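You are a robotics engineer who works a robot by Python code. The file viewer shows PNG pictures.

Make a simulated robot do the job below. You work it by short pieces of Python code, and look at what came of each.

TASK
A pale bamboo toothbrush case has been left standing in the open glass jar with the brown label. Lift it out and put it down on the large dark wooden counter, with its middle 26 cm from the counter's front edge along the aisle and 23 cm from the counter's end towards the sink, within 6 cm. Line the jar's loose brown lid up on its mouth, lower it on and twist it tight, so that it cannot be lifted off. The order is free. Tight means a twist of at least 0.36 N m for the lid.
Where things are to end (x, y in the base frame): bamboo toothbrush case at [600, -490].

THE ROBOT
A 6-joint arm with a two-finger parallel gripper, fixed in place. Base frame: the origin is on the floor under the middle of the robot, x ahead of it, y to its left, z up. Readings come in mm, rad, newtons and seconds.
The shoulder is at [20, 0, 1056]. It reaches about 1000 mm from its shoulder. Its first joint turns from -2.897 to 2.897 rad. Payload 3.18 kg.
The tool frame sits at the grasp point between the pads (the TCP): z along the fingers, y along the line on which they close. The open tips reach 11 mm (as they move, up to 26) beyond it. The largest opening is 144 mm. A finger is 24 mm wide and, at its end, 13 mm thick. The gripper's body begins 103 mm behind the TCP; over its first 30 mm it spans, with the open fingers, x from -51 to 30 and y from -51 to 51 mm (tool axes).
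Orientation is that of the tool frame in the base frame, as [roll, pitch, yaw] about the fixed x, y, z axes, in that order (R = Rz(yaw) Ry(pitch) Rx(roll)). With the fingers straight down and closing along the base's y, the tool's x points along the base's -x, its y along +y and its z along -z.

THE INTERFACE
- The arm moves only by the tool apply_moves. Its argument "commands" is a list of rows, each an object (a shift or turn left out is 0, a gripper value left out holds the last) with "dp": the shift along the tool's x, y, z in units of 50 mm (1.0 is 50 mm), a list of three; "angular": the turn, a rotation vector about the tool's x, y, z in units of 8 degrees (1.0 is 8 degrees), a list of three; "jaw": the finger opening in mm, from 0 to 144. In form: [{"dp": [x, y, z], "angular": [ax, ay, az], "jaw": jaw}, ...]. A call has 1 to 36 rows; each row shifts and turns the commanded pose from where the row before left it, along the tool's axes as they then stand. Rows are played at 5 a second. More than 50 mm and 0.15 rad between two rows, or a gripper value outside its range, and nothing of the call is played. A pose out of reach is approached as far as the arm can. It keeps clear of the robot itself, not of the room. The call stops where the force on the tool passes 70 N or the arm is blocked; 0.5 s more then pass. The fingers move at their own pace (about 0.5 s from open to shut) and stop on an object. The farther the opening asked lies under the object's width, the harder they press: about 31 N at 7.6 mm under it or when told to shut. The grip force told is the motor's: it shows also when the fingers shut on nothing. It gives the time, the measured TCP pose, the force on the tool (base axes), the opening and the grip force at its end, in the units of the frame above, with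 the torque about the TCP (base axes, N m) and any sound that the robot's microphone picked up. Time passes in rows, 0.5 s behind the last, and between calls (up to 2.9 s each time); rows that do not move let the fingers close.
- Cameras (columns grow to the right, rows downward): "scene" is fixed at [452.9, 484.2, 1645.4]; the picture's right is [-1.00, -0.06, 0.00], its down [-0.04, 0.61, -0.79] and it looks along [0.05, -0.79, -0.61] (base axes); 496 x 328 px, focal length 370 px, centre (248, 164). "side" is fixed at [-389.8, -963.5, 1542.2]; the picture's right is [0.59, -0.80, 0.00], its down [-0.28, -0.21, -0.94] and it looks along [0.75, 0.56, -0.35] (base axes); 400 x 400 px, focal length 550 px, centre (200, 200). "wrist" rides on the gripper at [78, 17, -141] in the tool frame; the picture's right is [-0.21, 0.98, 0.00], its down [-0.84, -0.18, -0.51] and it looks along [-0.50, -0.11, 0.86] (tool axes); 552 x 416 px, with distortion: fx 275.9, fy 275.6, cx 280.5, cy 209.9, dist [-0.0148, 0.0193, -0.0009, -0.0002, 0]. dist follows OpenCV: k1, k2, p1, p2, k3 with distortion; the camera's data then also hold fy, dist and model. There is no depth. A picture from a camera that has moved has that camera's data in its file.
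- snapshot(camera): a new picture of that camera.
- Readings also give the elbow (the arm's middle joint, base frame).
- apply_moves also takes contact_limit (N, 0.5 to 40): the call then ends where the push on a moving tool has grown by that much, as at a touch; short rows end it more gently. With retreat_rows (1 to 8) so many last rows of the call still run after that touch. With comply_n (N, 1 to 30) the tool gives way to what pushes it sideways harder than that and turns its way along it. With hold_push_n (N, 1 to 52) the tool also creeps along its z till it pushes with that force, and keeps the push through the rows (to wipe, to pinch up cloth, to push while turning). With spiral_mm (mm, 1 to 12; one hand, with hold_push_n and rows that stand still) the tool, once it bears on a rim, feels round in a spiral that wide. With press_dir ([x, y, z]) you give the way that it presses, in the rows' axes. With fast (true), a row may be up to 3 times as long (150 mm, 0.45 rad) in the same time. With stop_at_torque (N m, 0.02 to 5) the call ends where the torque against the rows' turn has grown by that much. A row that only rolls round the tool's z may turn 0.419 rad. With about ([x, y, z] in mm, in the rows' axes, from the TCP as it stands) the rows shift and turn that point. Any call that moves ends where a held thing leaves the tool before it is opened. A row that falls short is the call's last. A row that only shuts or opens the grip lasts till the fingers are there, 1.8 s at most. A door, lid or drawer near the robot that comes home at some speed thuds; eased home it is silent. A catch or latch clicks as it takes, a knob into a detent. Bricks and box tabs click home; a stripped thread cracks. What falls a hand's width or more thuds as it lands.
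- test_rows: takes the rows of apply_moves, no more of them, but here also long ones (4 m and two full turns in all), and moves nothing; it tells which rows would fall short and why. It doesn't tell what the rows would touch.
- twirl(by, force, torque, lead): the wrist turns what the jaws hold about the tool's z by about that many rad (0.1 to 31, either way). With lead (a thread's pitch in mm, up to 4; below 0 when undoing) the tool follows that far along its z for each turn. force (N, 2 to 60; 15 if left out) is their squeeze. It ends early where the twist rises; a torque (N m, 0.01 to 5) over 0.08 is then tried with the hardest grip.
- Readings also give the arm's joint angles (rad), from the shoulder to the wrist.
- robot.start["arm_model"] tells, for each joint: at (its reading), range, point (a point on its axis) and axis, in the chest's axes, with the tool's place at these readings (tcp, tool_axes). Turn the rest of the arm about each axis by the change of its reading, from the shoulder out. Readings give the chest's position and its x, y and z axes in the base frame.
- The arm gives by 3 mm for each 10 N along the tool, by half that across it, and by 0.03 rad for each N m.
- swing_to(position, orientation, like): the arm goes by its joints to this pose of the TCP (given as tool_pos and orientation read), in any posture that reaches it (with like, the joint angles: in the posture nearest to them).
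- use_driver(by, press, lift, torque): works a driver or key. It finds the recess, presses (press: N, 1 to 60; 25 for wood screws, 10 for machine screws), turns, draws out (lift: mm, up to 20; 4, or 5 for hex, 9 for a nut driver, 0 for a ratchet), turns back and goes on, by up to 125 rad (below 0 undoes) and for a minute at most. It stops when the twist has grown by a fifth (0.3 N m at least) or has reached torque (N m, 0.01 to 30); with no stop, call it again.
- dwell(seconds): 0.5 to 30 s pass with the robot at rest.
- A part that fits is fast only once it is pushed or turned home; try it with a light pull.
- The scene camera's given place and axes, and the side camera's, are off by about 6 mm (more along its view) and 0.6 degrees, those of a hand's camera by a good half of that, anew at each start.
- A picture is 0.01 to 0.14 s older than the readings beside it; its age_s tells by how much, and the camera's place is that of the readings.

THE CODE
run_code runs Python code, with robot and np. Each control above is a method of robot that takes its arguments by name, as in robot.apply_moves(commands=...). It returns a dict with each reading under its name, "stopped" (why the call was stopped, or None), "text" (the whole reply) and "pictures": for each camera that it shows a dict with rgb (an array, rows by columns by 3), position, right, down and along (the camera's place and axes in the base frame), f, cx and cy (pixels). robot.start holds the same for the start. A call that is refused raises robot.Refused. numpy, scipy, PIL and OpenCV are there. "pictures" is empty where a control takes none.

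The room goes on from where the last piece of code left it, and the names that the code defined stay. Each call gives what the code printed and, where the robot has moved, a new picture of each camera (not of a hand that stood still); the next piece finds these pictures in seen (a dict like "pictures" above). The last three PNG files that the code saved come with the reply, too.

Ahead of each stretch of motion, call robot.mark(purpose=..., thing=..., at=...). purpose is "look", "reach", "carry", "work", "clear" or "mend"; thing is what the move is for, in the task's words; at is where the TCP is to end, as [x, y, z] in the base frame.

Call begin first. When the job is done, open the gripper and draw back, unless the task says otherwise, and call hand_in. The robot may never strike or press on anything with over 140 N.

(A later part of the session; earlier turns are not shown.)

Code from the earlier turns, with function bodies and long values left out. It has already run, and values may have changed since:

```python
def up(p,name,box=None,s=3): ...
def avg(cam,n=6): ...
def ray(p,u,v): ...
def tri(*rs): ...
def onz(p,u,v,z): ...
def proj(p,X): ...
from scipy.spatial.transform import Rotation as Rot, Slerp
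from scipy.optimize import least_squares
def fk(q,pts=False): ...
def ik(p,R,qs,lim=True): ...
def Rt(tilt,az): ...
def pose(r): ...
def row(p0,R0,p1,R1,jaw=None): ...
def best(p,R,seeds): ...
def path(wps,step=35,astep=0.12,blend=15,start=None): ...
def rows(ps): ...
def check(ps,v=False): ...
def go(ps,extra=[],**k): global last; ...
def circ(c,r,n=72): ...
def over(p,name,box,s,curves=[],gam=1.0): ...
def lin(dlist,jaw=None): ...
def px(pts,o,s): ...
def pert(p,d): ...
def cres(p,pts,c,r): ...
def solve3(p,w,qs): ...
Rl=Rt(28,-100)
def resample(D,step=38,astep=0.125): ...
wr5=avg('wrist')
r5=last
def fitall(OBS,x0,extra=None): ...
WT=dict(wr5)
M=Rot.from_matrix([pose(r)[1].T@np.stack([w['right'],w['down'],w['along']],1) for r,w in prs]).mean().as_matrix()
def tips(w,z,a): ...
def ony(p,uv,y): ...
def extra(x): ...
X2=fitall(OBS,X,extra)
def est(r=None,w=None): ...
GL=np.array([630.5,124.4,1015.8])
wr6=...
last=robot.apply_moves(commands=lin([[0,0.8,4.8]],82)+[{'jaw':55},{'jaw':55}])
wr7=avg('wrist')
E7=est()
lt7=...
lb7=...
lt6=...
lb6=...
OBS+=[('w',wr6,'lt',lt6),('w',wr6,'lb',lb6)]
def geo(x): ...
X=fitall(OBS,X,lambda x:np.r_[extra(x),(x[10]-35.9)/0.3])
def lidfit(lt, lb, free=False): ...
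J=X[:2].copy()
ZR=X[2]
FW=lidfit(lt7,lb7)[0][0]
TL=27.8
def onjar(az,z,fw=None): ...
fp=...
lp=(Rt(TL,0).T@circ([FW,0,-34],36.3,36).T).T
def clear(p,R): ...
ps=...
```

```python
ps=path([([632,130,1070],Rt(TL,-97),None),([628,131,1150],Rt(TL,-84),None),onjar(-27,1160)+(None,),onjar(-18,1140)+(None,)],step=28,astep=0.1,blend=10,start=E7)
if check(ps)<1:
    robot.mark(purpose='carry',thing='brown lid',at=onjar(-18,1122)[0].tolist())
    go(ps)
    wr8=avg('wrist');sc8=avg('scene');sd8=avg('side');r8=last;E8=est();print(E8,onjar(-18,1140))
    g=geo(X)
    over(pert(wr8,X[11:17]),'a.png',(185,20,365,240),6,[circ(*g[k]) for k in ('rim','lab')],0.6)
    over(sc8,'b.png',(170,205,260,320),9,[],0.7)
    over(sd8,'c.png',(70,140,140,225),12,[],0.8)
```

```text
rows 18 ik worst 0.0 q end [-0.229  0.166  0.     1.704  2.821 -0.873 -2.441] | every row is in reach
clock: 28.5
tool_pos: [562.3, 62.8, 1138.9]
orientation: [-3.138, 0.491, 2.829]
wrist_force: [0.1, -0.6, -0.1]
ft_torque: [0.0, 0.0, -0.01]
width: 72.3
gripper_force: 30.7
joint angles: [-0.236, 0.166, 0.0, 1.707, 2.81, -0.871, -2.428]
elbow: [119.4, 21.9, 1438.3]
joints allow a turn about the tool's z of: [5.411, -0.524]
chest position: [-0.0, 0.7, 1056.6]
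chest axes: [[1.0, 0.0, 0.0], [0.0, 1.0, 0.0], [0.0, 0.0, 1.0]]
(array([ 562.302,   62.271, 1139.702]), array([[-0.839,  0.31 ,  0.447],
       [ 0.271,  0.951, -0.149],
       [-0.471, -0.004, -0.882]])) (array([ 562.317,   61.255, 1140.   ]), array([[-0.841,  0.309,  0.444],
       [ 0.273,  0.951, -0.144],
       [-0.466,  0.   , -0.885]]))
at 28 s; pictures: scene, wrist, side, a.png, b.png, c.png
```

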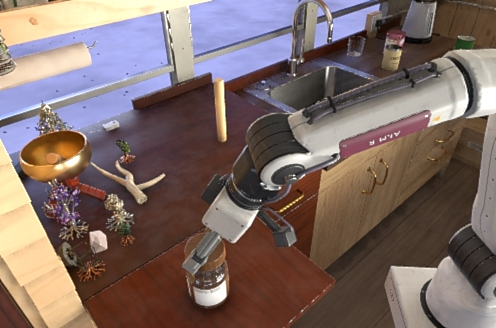

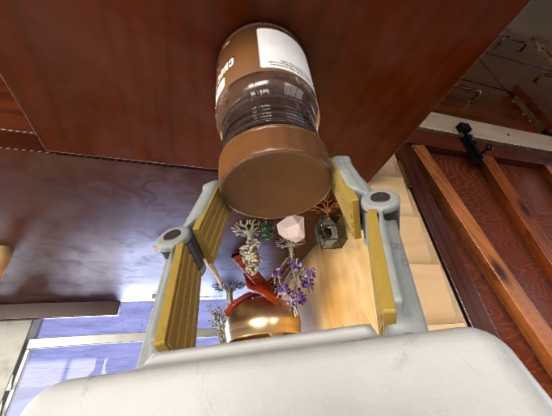

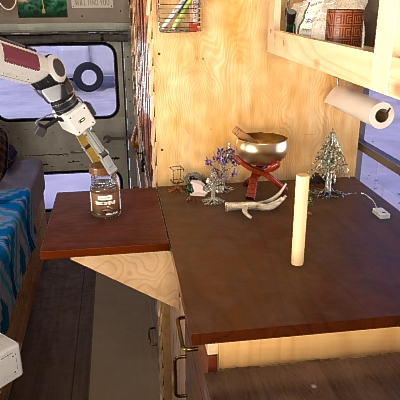

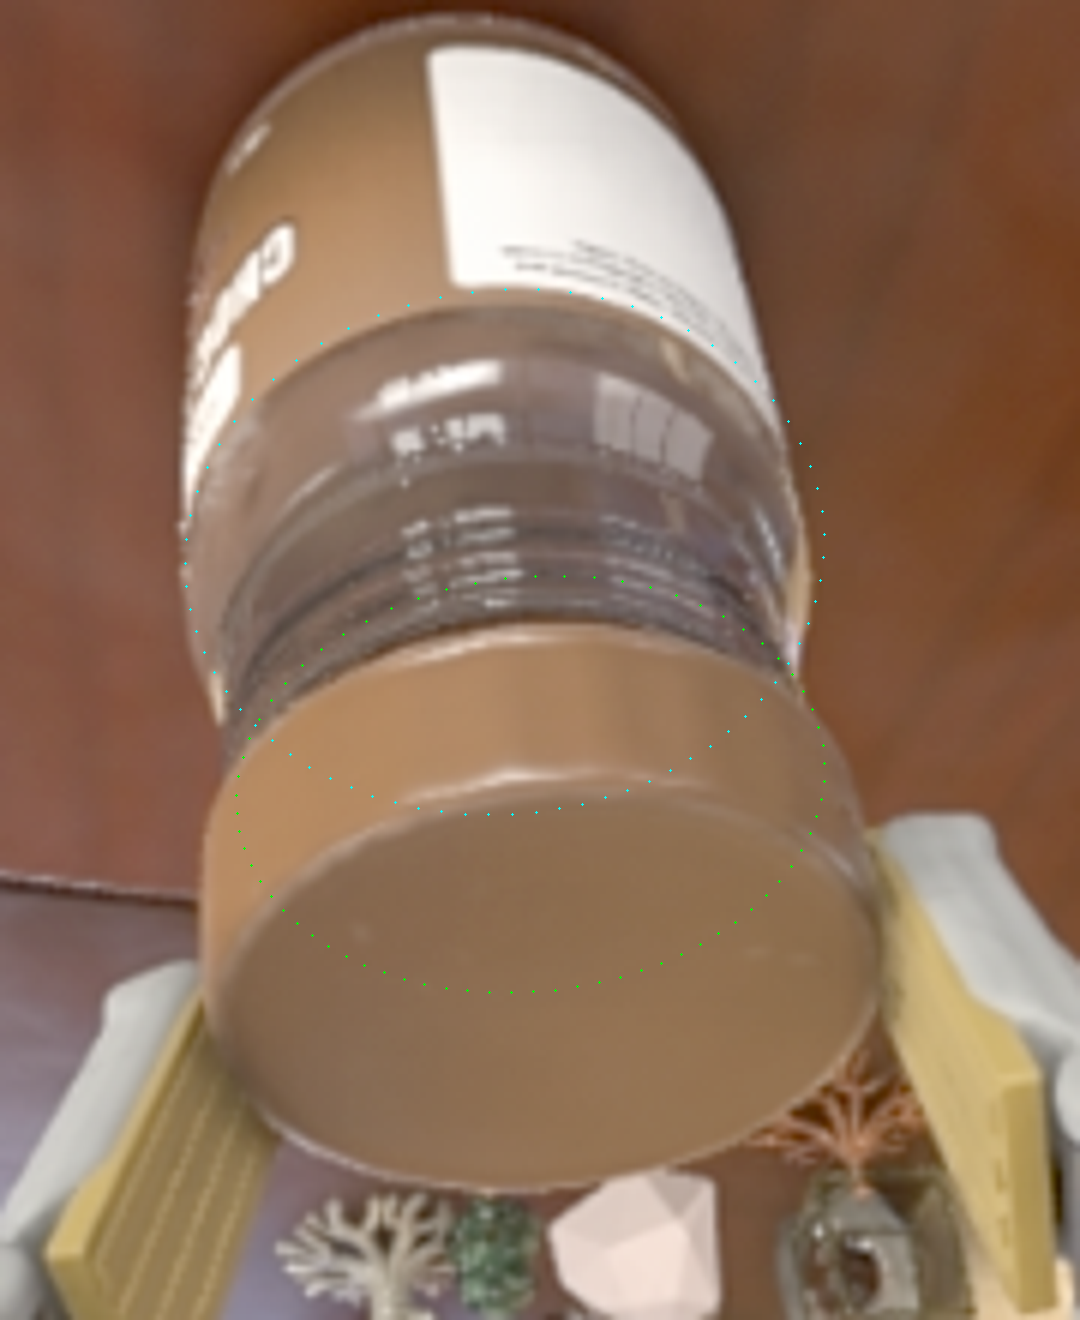

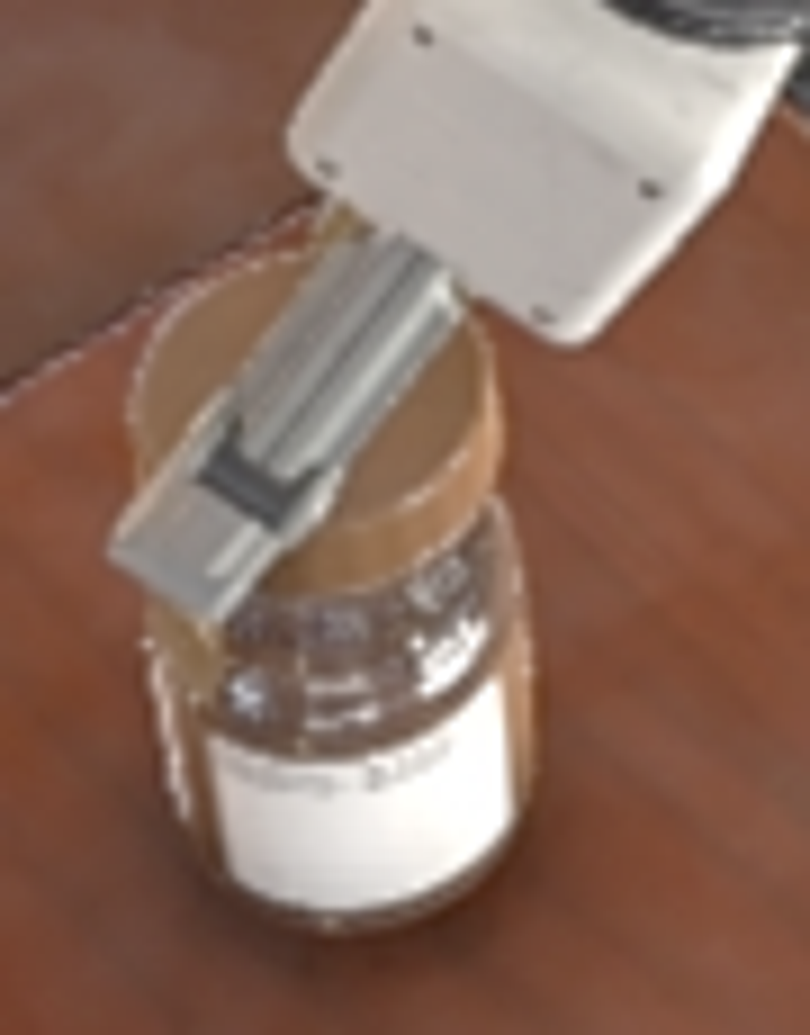

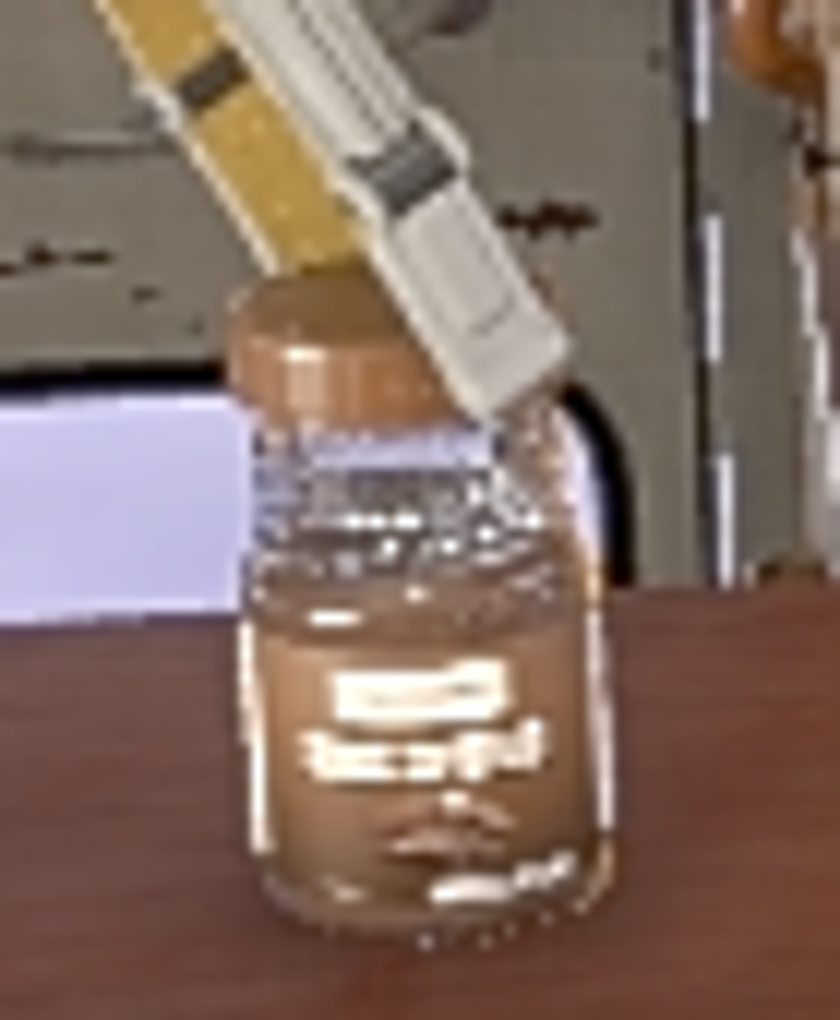

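```python
def wcam(E):
    c=pert(WT,X[11:17]);c=dict(c);p,R=E
    c['position']=p+R@c['position']
    for k in ('right','down','along'):c[k]=R@c[k]
    return c
lab8=px([(190,505),(230,430),(300,366),(400,320),(500,304),(600,310),(700,350),(770,425)],(185,20),6)
c8=wcam(E8);print(c8['position'],pert(wr8,X[11:17])['position'])
r=least_squares(lambda x:cres(c8,lab8,[x[0],x[1],X[4]],X[5]),J);print('jar from wr8',r.x,r.fun.round(1))
r=least_squares(lambda x:cres(c8,lab8,[x[0],x[1],x[2]],X[5]),[*J,X[4]]);print('jar from wr8 free z',r.x,r.fun.round(1))
LID=Rt(TL,0).T@np.array([FW,-0.3,-34.8]);lid=E8[0]+E8[1]@LID;print('lid',lid)
s8=pert(sc8,X[17:23])
lts=px([(295,248),(220,265),(165,310),(133,380),(131,430),(490,370)],(170,205),9);lbs=px([(280,590),(340,595),(400,578),(460,535),(498,480)],(170,205),9)
r=least_squares(lambda x:np.r_[cres(s8,lts,[x[0],x[1],lid[2]+19.7],X[10]),cres(s8,lbs,[x[0],x[1],lid[2]],X[10]+.4)],J);print('lid from scene',r.x,r.fun.round(1))
c8['rgb']=wr8['rgb']
over(c8,'a.png',(200,15,345,165),8,[circ([*J,ZR],33.7,140),circ([*J,1076],33.7,140),circ([*J,1064],38.5,140),circ([*J,993],38.5,140)],0.6)
```

```text
[ 438.236  122.097 1227.937] [ 438.366  120.891 1228.463]
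jar from wr8 [567.412  59.888] [ 0.   0.1 -0.1 -0.3 -0.3  0.4  0.7 -0.7]
jar from wr8 free z [ 567.777   59.7   1057.01 ] [ 0.1  0.1 -0.1 -0.3 -0.3  0.4  0.7 -0.6]
lid [ 566.941   60.304 1104.93 ]
lid from scene [566.565  59.247] [-0.   0.7  0.4 -0.   0.4 -0.3 -0.5  0.3  0.4  0.4  0.7]
at 28 s; pictures: a.png
```

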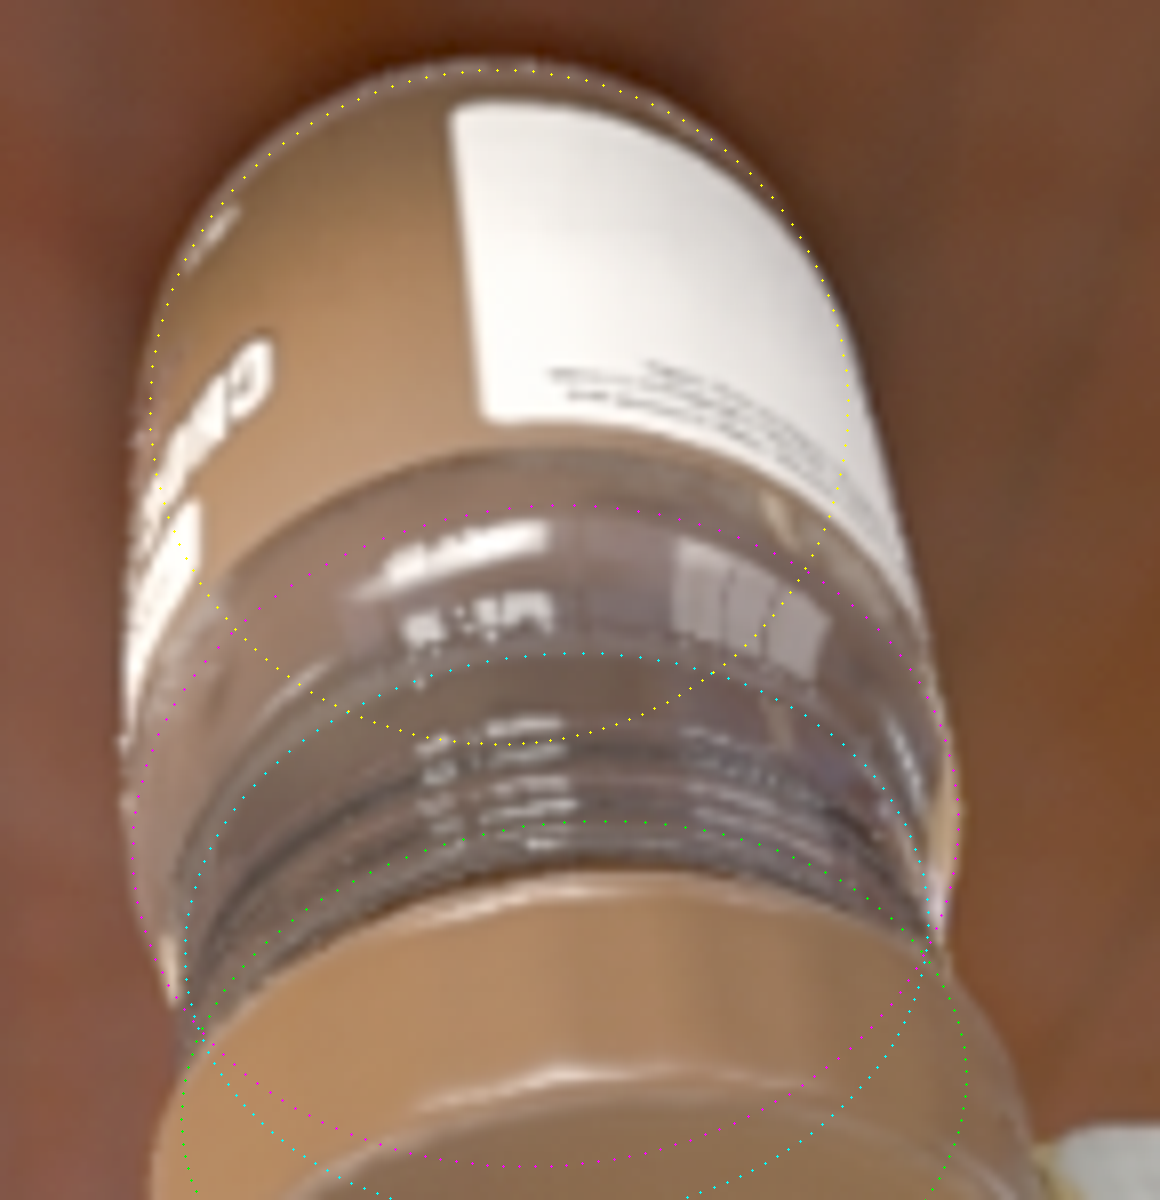

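```python
robot.mark(purpose='carry',thing='brown lid',at=onjar(-18,1116)[0].tolist())
last=robot.apply_moves(commands=lin([[0.3,-0.8,-4]]+[[0,0,-2]]*14),contact_limit=5);print(last['text'])
def look(tag=''):
    global wr,sc,sd,E
    wr=avg('wrist',4);sc=avg('scene',4);sd=avg('side',4);E=est()
    z=E[1][:,2]
    print('TCP',E[0].round(1),'lid bottom',(E[0]+E[1]@LID).round(1),'az',round(np.degrees(np.arctan2(-E[1][0,1],E[1][1,1])),1),'lid axis',E[1]@Rt(TL,0).T@[0,0,1])
    over(wr,'a.png',(185,20,365,240),5,[],0.6)
    over(sd,'c.png',(70,140,140,225),10,[],0.8)
look();over(sc,'b.png',(170,205,260,320),9,[],0.7)
```

```text
clock: 31.6
tool_pos: [564.3, 61.5, 1116.6]
orientation: [-3.137, 0.489, 2.826]
wrist_force: [0.1, 0.0, 1.0]
ft_torque: [-0.01, 0.03, -0.02]
width: 72.3
gripper_force: 31.5
joint angles: [-0.232, 0.182, 0.0, 1.754, 2.793, -0.813, -2.403]
elbow: [127.0, 25.8, 1436.4]
joints allow a turn about the tool's z of: [5.411, -0.524]
chest position: [-0.0, 0.7, 1056.6]
chest axes: [[1.0, 0.0, 0.0], [0.0, 1.0, 0.0], [0.0, 0.0, 1.0]]
stopped in row 13: the force on the tool changed by as much as was asked; the commanded pose now lies on the row's line, as far along as the tool got
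TCP [ 563.4   60.9 1116.9] lid bottom [ 568.    59.  1082.1] az -18.2 lid axis [-0.002  0.004  1.   ]
at 32 s; pictures: scene, wrist, side, a.png, c.png, b.png
```

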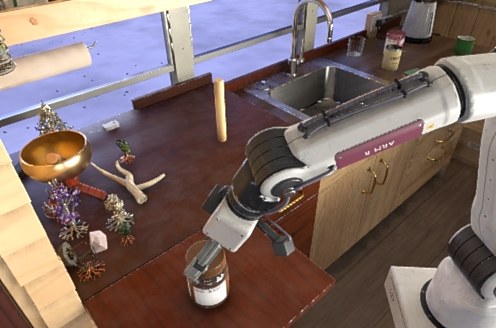

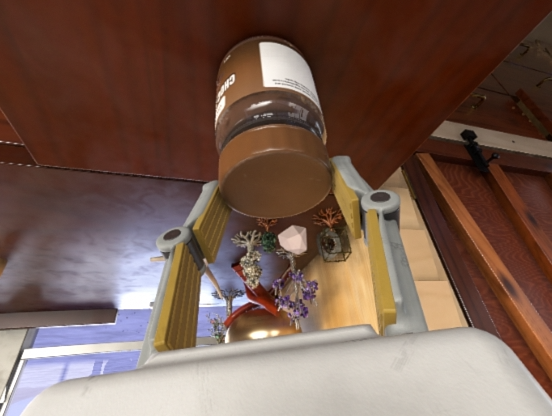

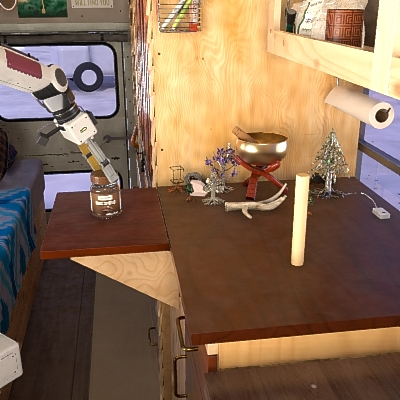

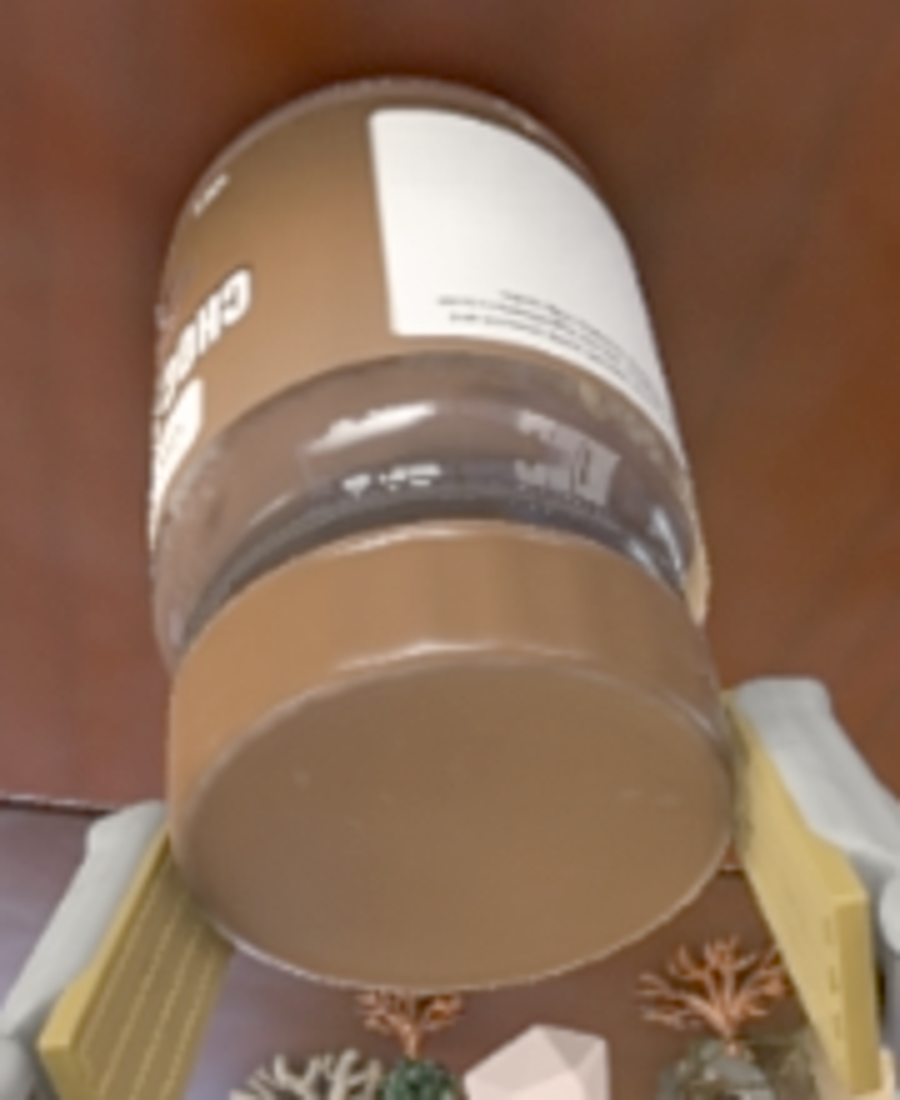

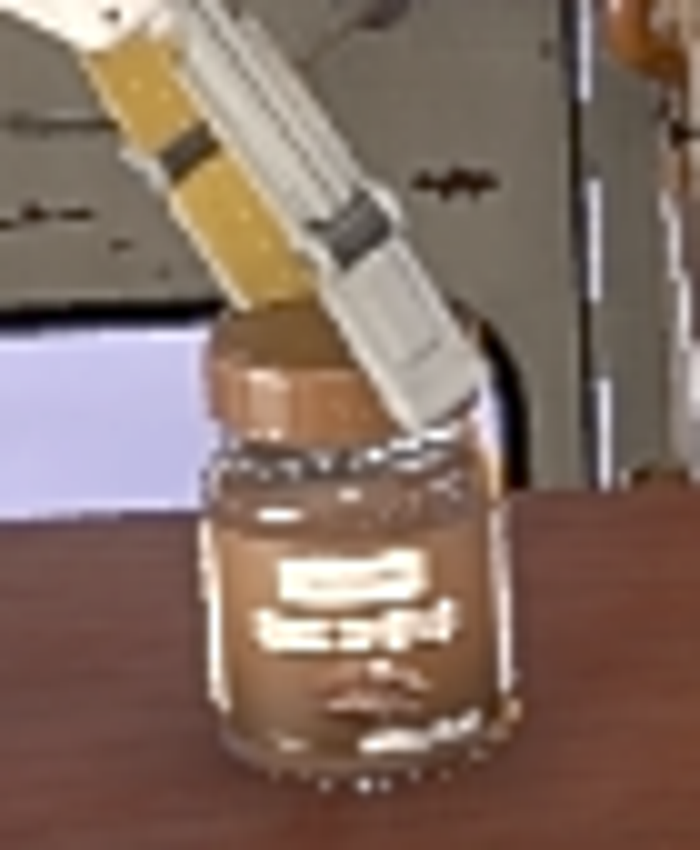

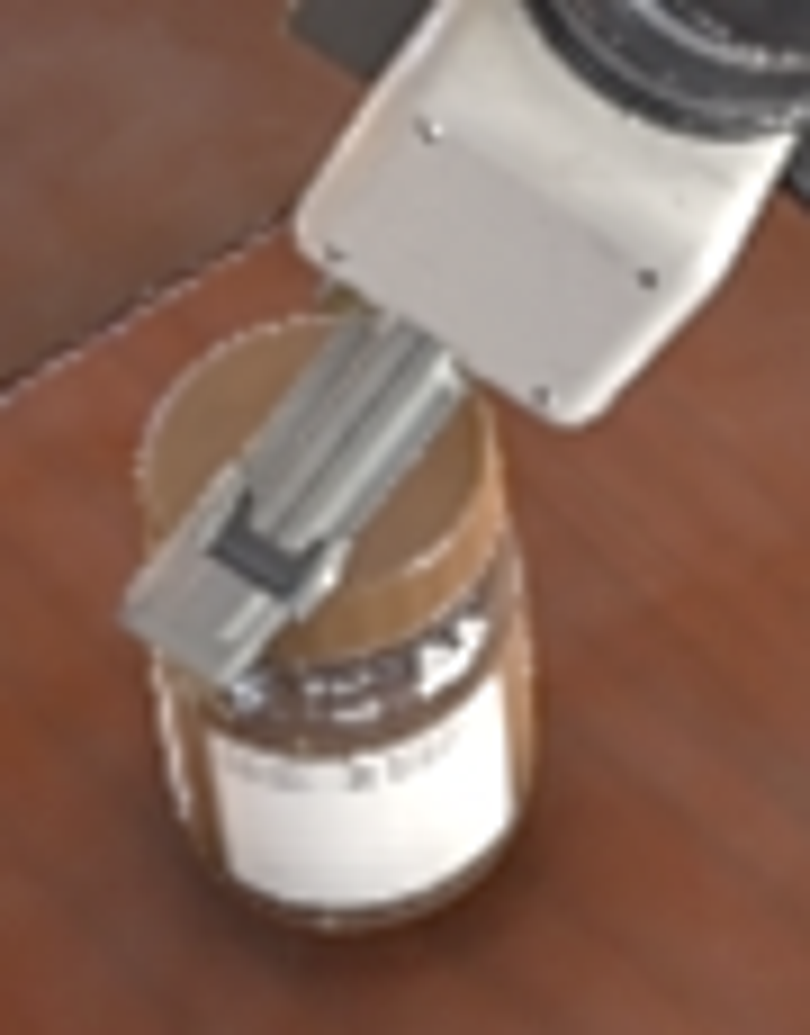

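```python
UP=Rt(TL,0).T@np.array([0,0,1.])
PD=(Rt(TL,0).T@np.array([np.sin(np.radians(12)),0,-np.cos(np.radians(12))])).tolist()
def turnrows(degs,c=None,jaw=None):
    c=LID if c is None else c;out=[]
    for d in degs:
        Rr=Rot.from_rotvec(UP*np.radians(d)).as_matrix()
        out.append(row(np.zeros(3),np.eye(3),c-Rr@c,Rr,jaw))
    return out
def ease(total,step):
    n=int(np.ceil(abs(total)/step+1));w=np.ones(n);w[0]=w[-1]=0.5;return list(total*w/w.sum())
rw=turnrows([0,0]+ease(-106,6))
t=robot.test_rows(commands=rw)['text'];print(t)
if 'every row' in t:
    robot.mark(purpose='work',thing='brown lid',at=onjar(-124,1116)[0].tolist())
    last=robot.apply_moves(commands=rw,hold_push_n=12,press_dir=PD,stop_at_torque=0.3);print(last['text'])
    look()
```

```text
every row is in reach
clock: 36.2
tool_pos: [570.2, 64.6, 1116.1]
orientation: [-3.135, 0.487, 0.986]
wrist_force: [-2.1, 2.5, 12.2]
ft_torque: [0.02, 0.24, 0.07]
width: 72.3
gripper_force: 31.0
joint angles: [-0.262, 0.792, 0.0, 0.756, 2.806, -1.957, -0.791]
elbow: [316.8, 81.6, 1305.9]
joints allow a turn about the tool's z of: [3.665, -2.094]
chest position: [-0.2, 0.7, 1056.6]
chest axes: [[1.0, 0.0, 0.0002], [0.0, 1.0, 0.0], [-0.0002, 0.0, 1.0]]
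TCP [ 570.    64.3 1116.5] lid bottom [ 566.8   60.5 1081.7] az -123.7 lid axis [ 0.007 -0.002  1.   ]
at 36 s; pictures: scene, wrist, side, a.png, c.png
```

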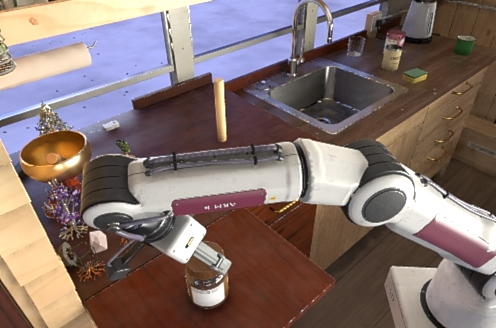

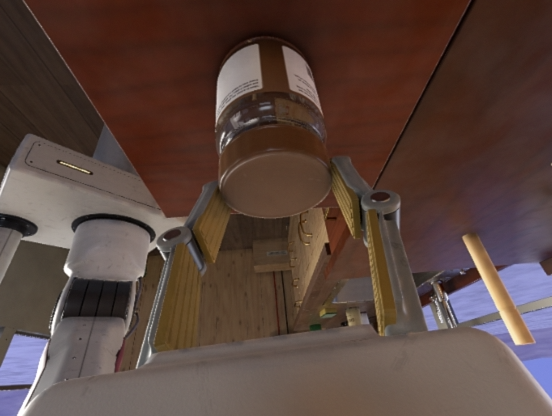

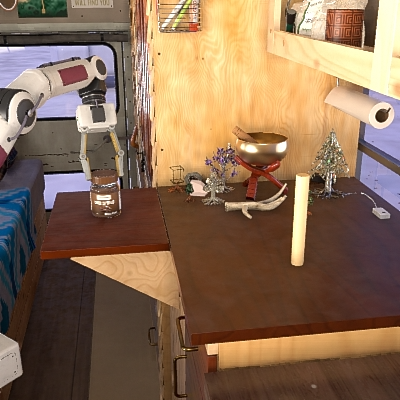

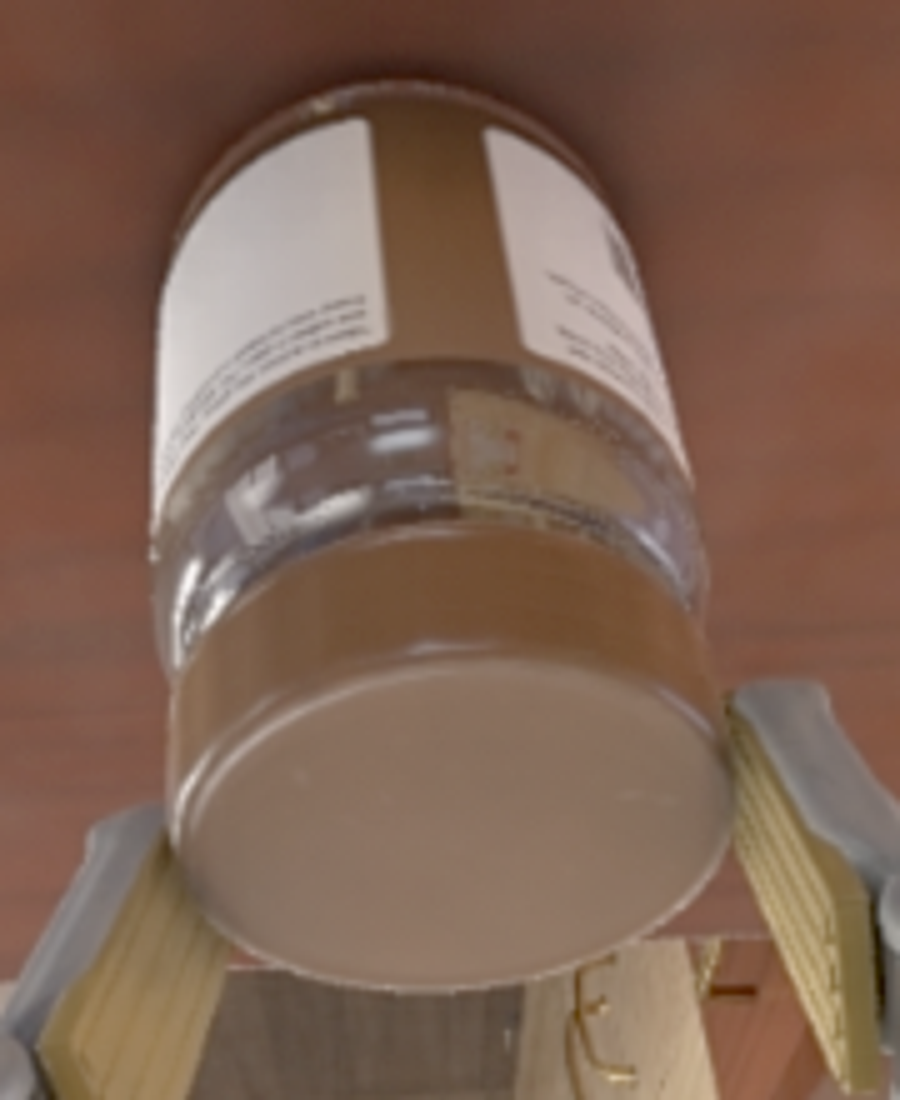

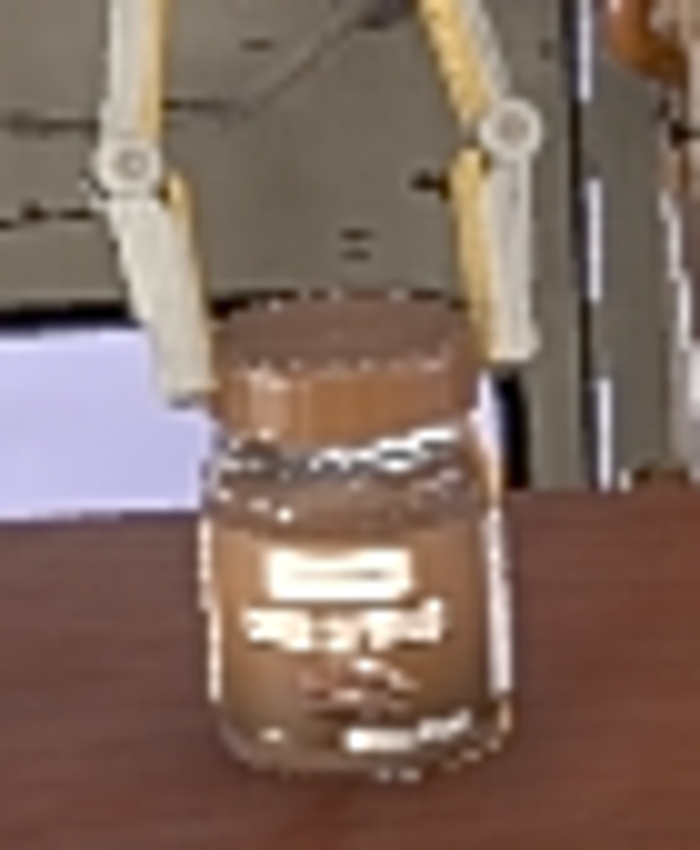

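```python
def angle_on_jar(c,uv,JJ=None):
    JJ=J if JJ is None else JJ
    o,d=ray(c,*uv);a=d[:2]@d[:2];b=2*d[:2]@(o[:2]-JJ);cc=((o[:2]-JJ)**2).sum()-X[5]**2
    t=(-b-np.sqrt(b*b-4*a*cc))/2/a;Pp=o+t*d
    return round(np.degrees(np.arctan2(*(Pp[:2]-JJ)[::-1])),1),round(Pp[2],1)
print([angle_on_jar(wcam(est(r5,wr5)),u) for u in px([(486,520),(641,547)],(185,135),8)],[angle_on_jar(wcam(E),u) for u in px([(388,341),(524,346)],(185,20),5)])
print('ref front',angle_on_jar(wcam(E8),px([(484,420)],(200,15),8)[0]))
def windback(deg,push):
    global last
    rw=[{'dp':(-np.array(PD)*0.24*push/50).tolist()},{'jaw':86}]+turnrows(ease(deg,7.8),jaw=86)
    t=robot.test_rows(commands=rw)['text'];print(t)
    assert 'every row' in t
    last=robot.apply_moves(commands=rw);print(last['text'])
robot.mark(purpose='work',thing='brown lid',at=onjar(-18,1116)[0].tolist())
windback(106,12);look()
```

```text
[(np.float64(58.0), np.float64(1053.9)), (np.float64(34.5), np.float64(1054.6))] [(np.float64(52.0), np.float64(1052.8)), (np.float64(28.0), np.float64(1052.9))]
ref front (np.float64(156.0), np.float64(1054.5))
every row is in reach
clock: 40.4
tool_pos: [565.2, 62.7, 1116.8]
orientation: [-3.141, 0.487, 2.827]
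wrist_force: [-0.1, -0.6, -0.4]
ft_torque: [-0.02, -0.02, 0.02]
width: 85.6
gripper_force: 0.0
joint angles: [-0.234, 0.187, 0.0, 1.751, 2.796, -0.81, -2.403]
elbow: [126.3, 27.7, 1437.3]
joints allow a turn about the tool's z of: [5.411, -0.524]
chest position: [-0.0, 0.7, 1056.6]
chest axes: [[1.0, 0.0, 0.0], [0.0, 1.0, 0.0], [0.0, 0.0, 1.0]]
TCP [ 565.    62.7 1116.2] lid bottom [ 569.5   60.9 1081.4] az -18.0 lid axis [-0.002  0.002  1.   ]
at 40 s; pictures: scene, wrist, side, a.png, c.png
```

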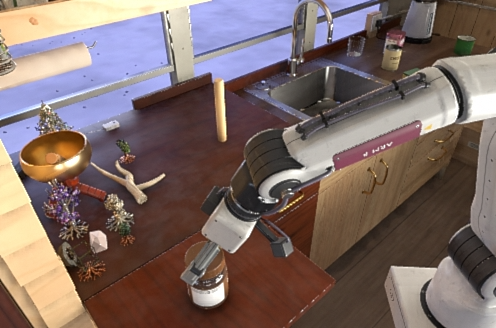

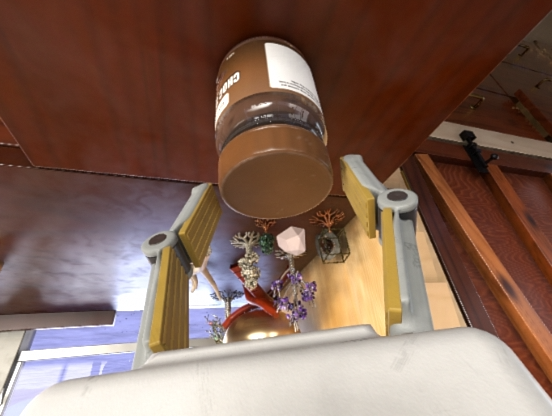

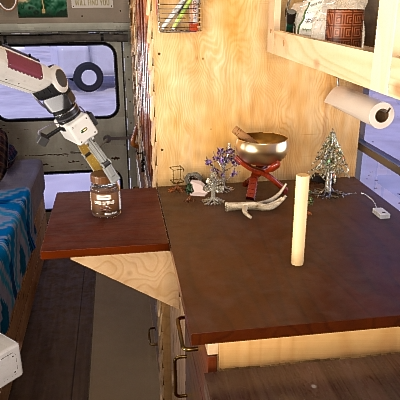

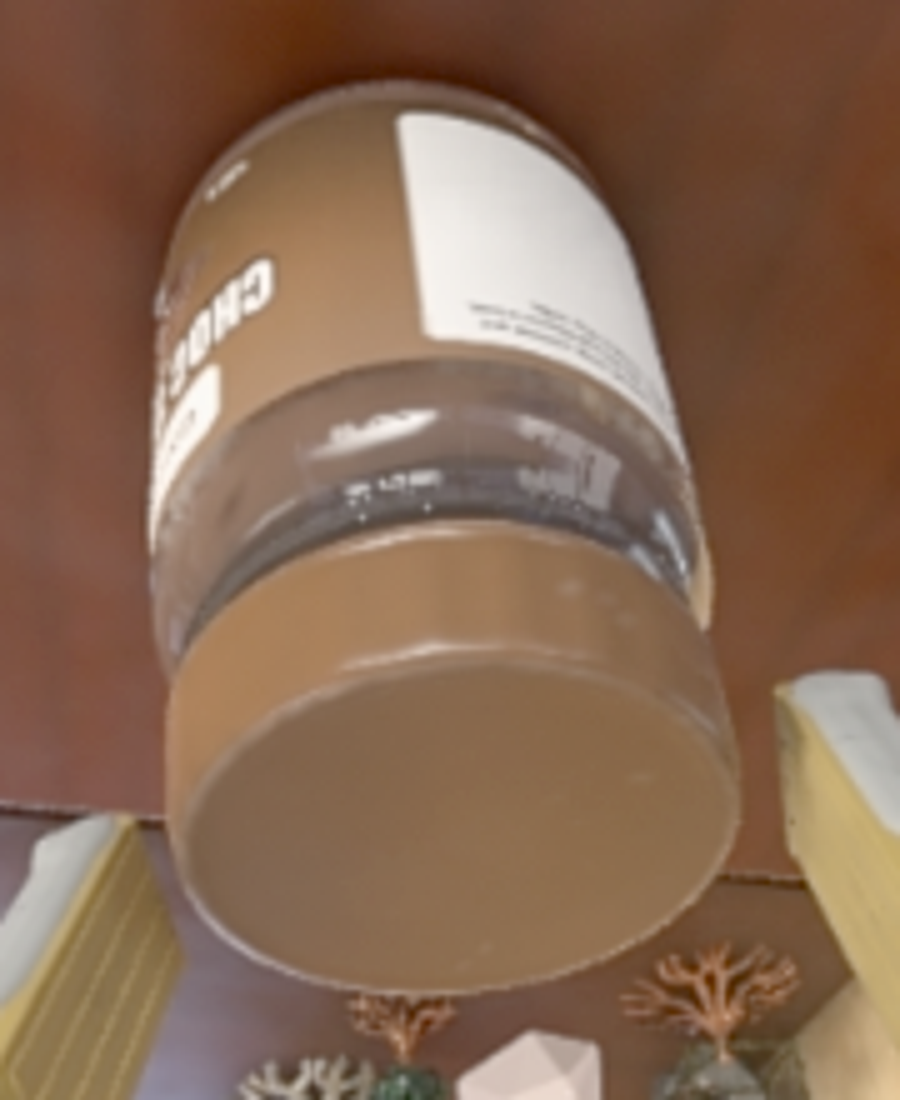

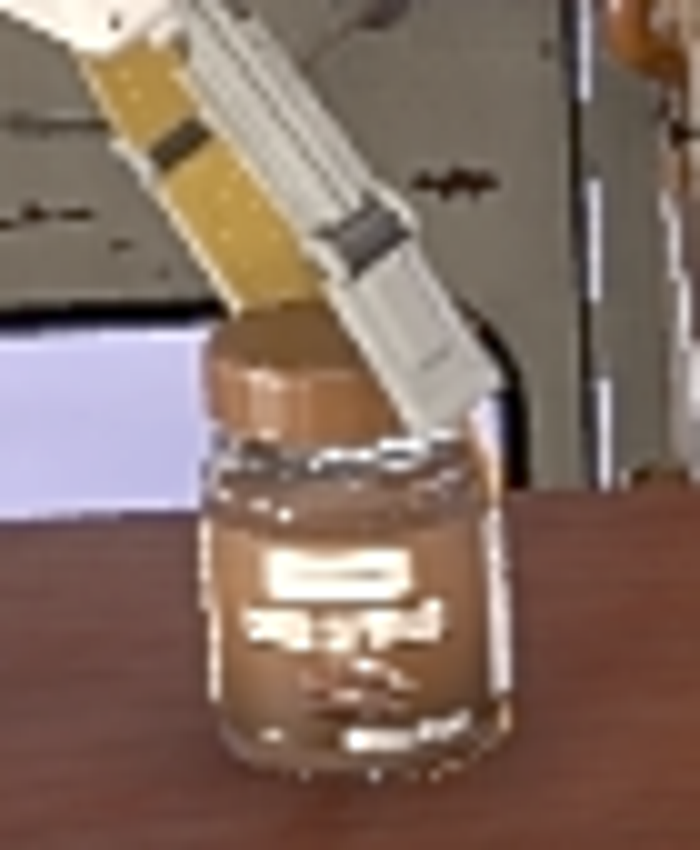

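```python
def stroke(deg,push,tq,step=6,grip=True):
    global last
    if grip: last=robot.apply_moves(commands=[{'jaw':55}]);print(last['wrist_force'],last['ft_torque'],last['width'],last['gripper_force'])
    rw=turnrows([0]*5+ease(deg,step))
    t=robot.test_rows(commands=rw)['text'];print(t);assert 'every row' in t
    last=robot.apply_moves(commands=rw,hold_push_n=push,press_dir=PD,stop_at_torque=tq);print(last['text'])
print('front',angle_on_jar(wcam(E),px([(426,337)],(185,20),5)[0],(E[0]+E[1]@LID)[:2]))
robot.mark(purpose='work',thing='brown lid',at=onjar(-123,1115)[0].tolist())
stroke(-105,25,0.28);look()
```

```text
front (np.float64(150.1), np.float64(1053.2))
[-0.4, 0.0, -0.3] [0.0, 0.02, 0.01] 71.8 30.9
every row is in reach
clock: 46.7
tool_pos: [571.0, 64.7, 1113.8]
orientation: [-3.138, 0.49, 1.003]
wrist_force: [-8.0, 1.5, 25.3]
ft_torque: [0.0, 0.34, 0.06]
width: 71.8
gripper_force: 30.6
joint angles: [-0.267, 0.794, 0.0, 0.761, 2.798, -1.946, -0.803]
elbow: [319.1, 79.6, 1304.5]
joints allow a turn about the tool's z of: [3.665, -2.094]
chest position: [-0.9, 1.2, 1057.2]
chest axes: [[1.0, 0.0, 0.0006], [0.0, 1.0, 0.0], [-0.0006, 0.0, 1.0]]
TCP [ 571.8   64.8 1114.1] lid bottom [ 568.7   60.8 1079.3] az -122.6 lid axis [0.005 0.003 1.   ]
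at 47 s; pictures: scene, wrist, side, a.png, c.png
```

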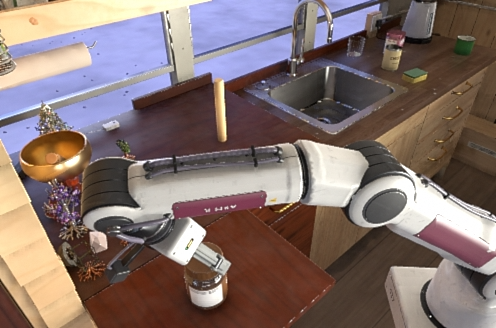

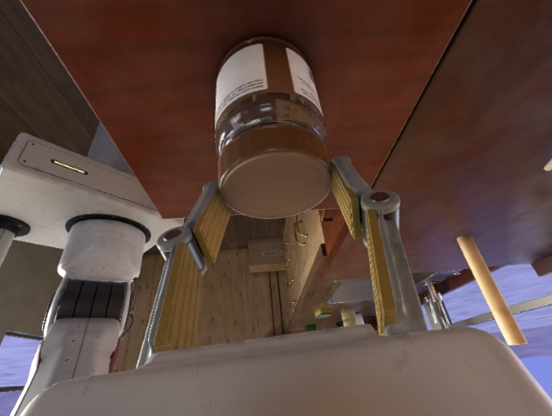

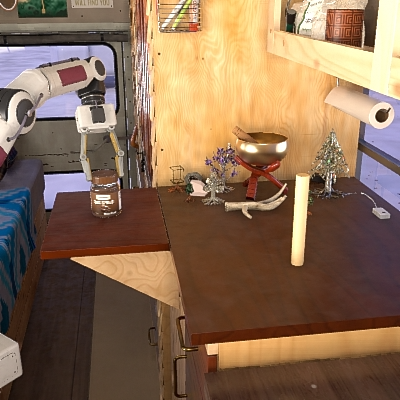

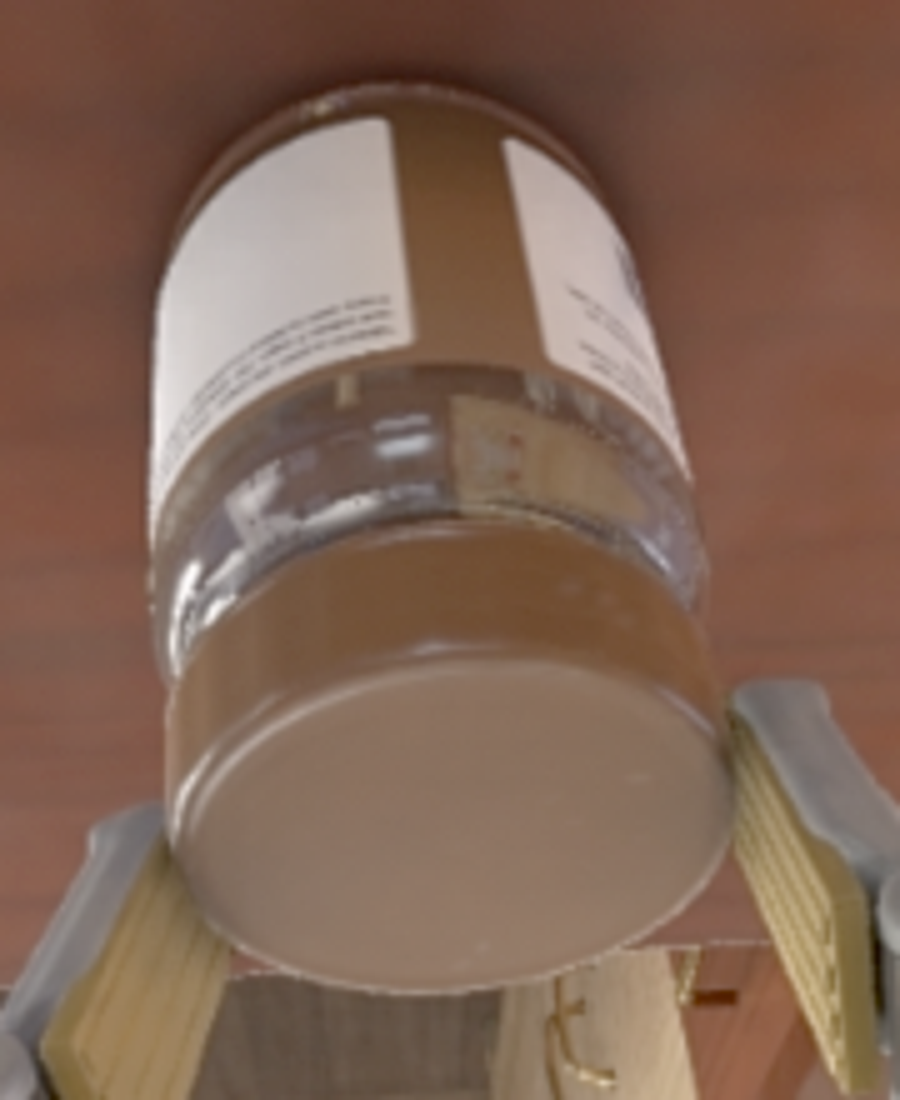

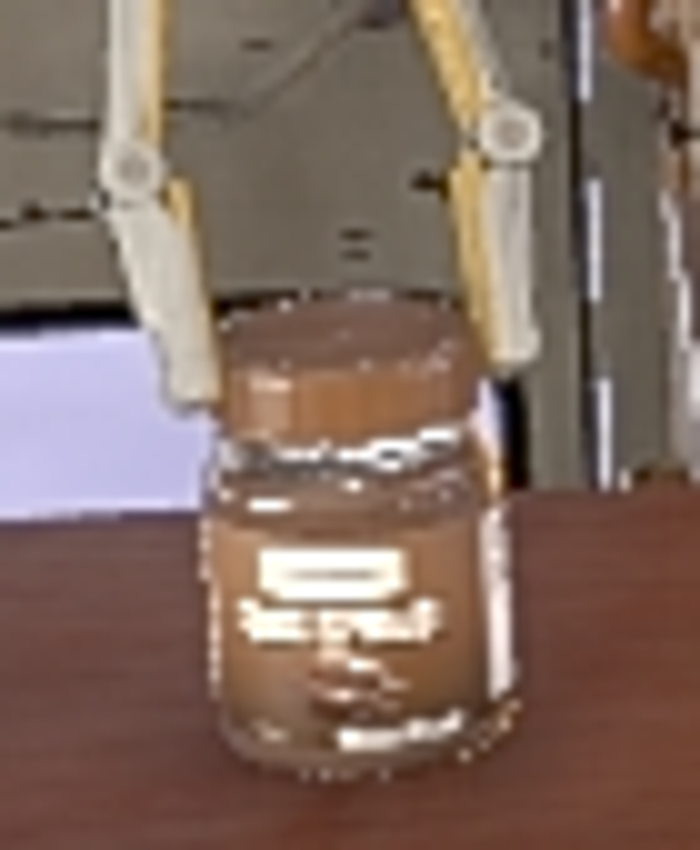

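```python
Eload=E
print([angle_on_jar(wcam(E),u,(E[0]+E[1]@LID)[:2]) for u in px([(412,343),(550,360)],(185,20),5)])
robot.mark(purpose='work',thing='brown lid',at=onjar(-18,1115)[0].tolist())
last=robot.apply_moves(commands=lin([[-1,0,6]])+[{'jaw':86}]);print(last['text'])
Ef=est();print('free',Ef[0],'loaded',Eload[0],'deflection',Eload[0]-(Ef[0]-[-1,0,6]),Rot.from_matrix(Eload[1]@Ef[1].T).as_rotvec())
wrA=avg('wrist',4)
rw=turnrows(ease(105,7.8),jaw=86);t=robot.test_rows(commands=rw)['text'];assert 'every row' in t
last=robot.apply_moves(commands=rw);print(last['text']);look()
over(wrA,'b.png',(185,20,365,240),5,[],0.6)
```

```text
[(np.float64(48.0), np.float64(1052.0)), (np.float64(23.4), np.float64(1052.3))]
clock: 47.5
tool_pos: [574.1, 63.0, 1109.0]
orientation: [-3.136, 0.49, 1.003]
wrist_force: [0.2, 0.2, 0.4]
ft_torque: [-0.01, -0.02, -0.02]
width: 85.8
gripper_force: 0.1
joint angles: [-0.265, 0.798, 0.0, 0.766, 2.8, -1.937, -0.801]
elbow: [317.3, 81.2, 1306.0]
joints allow a turn about the tool's z of: [3.665, -2.094]
chest position: [-0.4, 1.2, 1057.2]
chest axes: [[1.0, 0.0, 0.0], [0.0, 1.0, 0.0], [0.0, 0.0, 1.0]]
free [ 573.709   63.786 1109.342] loaded [ 571.776   64.849 1114.05 ] deflection [-2.934  1.063 10.708] [-0.001 -0.002  0.001]
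clock: 51.0
tool_pos: [567.0, 64.1, 1108.8]
orientation: [-3.137, 0.492, 2.833]
wrist_force: [0.5, 0.4, -0.2]
ft_torque: [0.0, -0.01, 0.0]
width: 85.8
gripper_force: 0.0
joint angles: [-0.236, 0.195, 0.0, 1.763, 2.786, -0.791, -2.396]
elbow: [131.3, 23.3, 1435.6]
joints allow a turn about the tool's z of: [5.411, -0.524]
chest position: [-0.4, 1.2, 1057.2]
chest axes: [[1.0, 0.0, 0.0], [0.0, 1.0, 0.0], [0.0, 0.0, 1.0]]
TCP [ 566.1   63.6 1108.5] lid bottom [ 570.8   61.6 1073.7] az -17.8 lid axis [-0.004  0.006  1.   ]
at 51 s; pictures: scene, wrist, side, a.png, c.png, b.png
```

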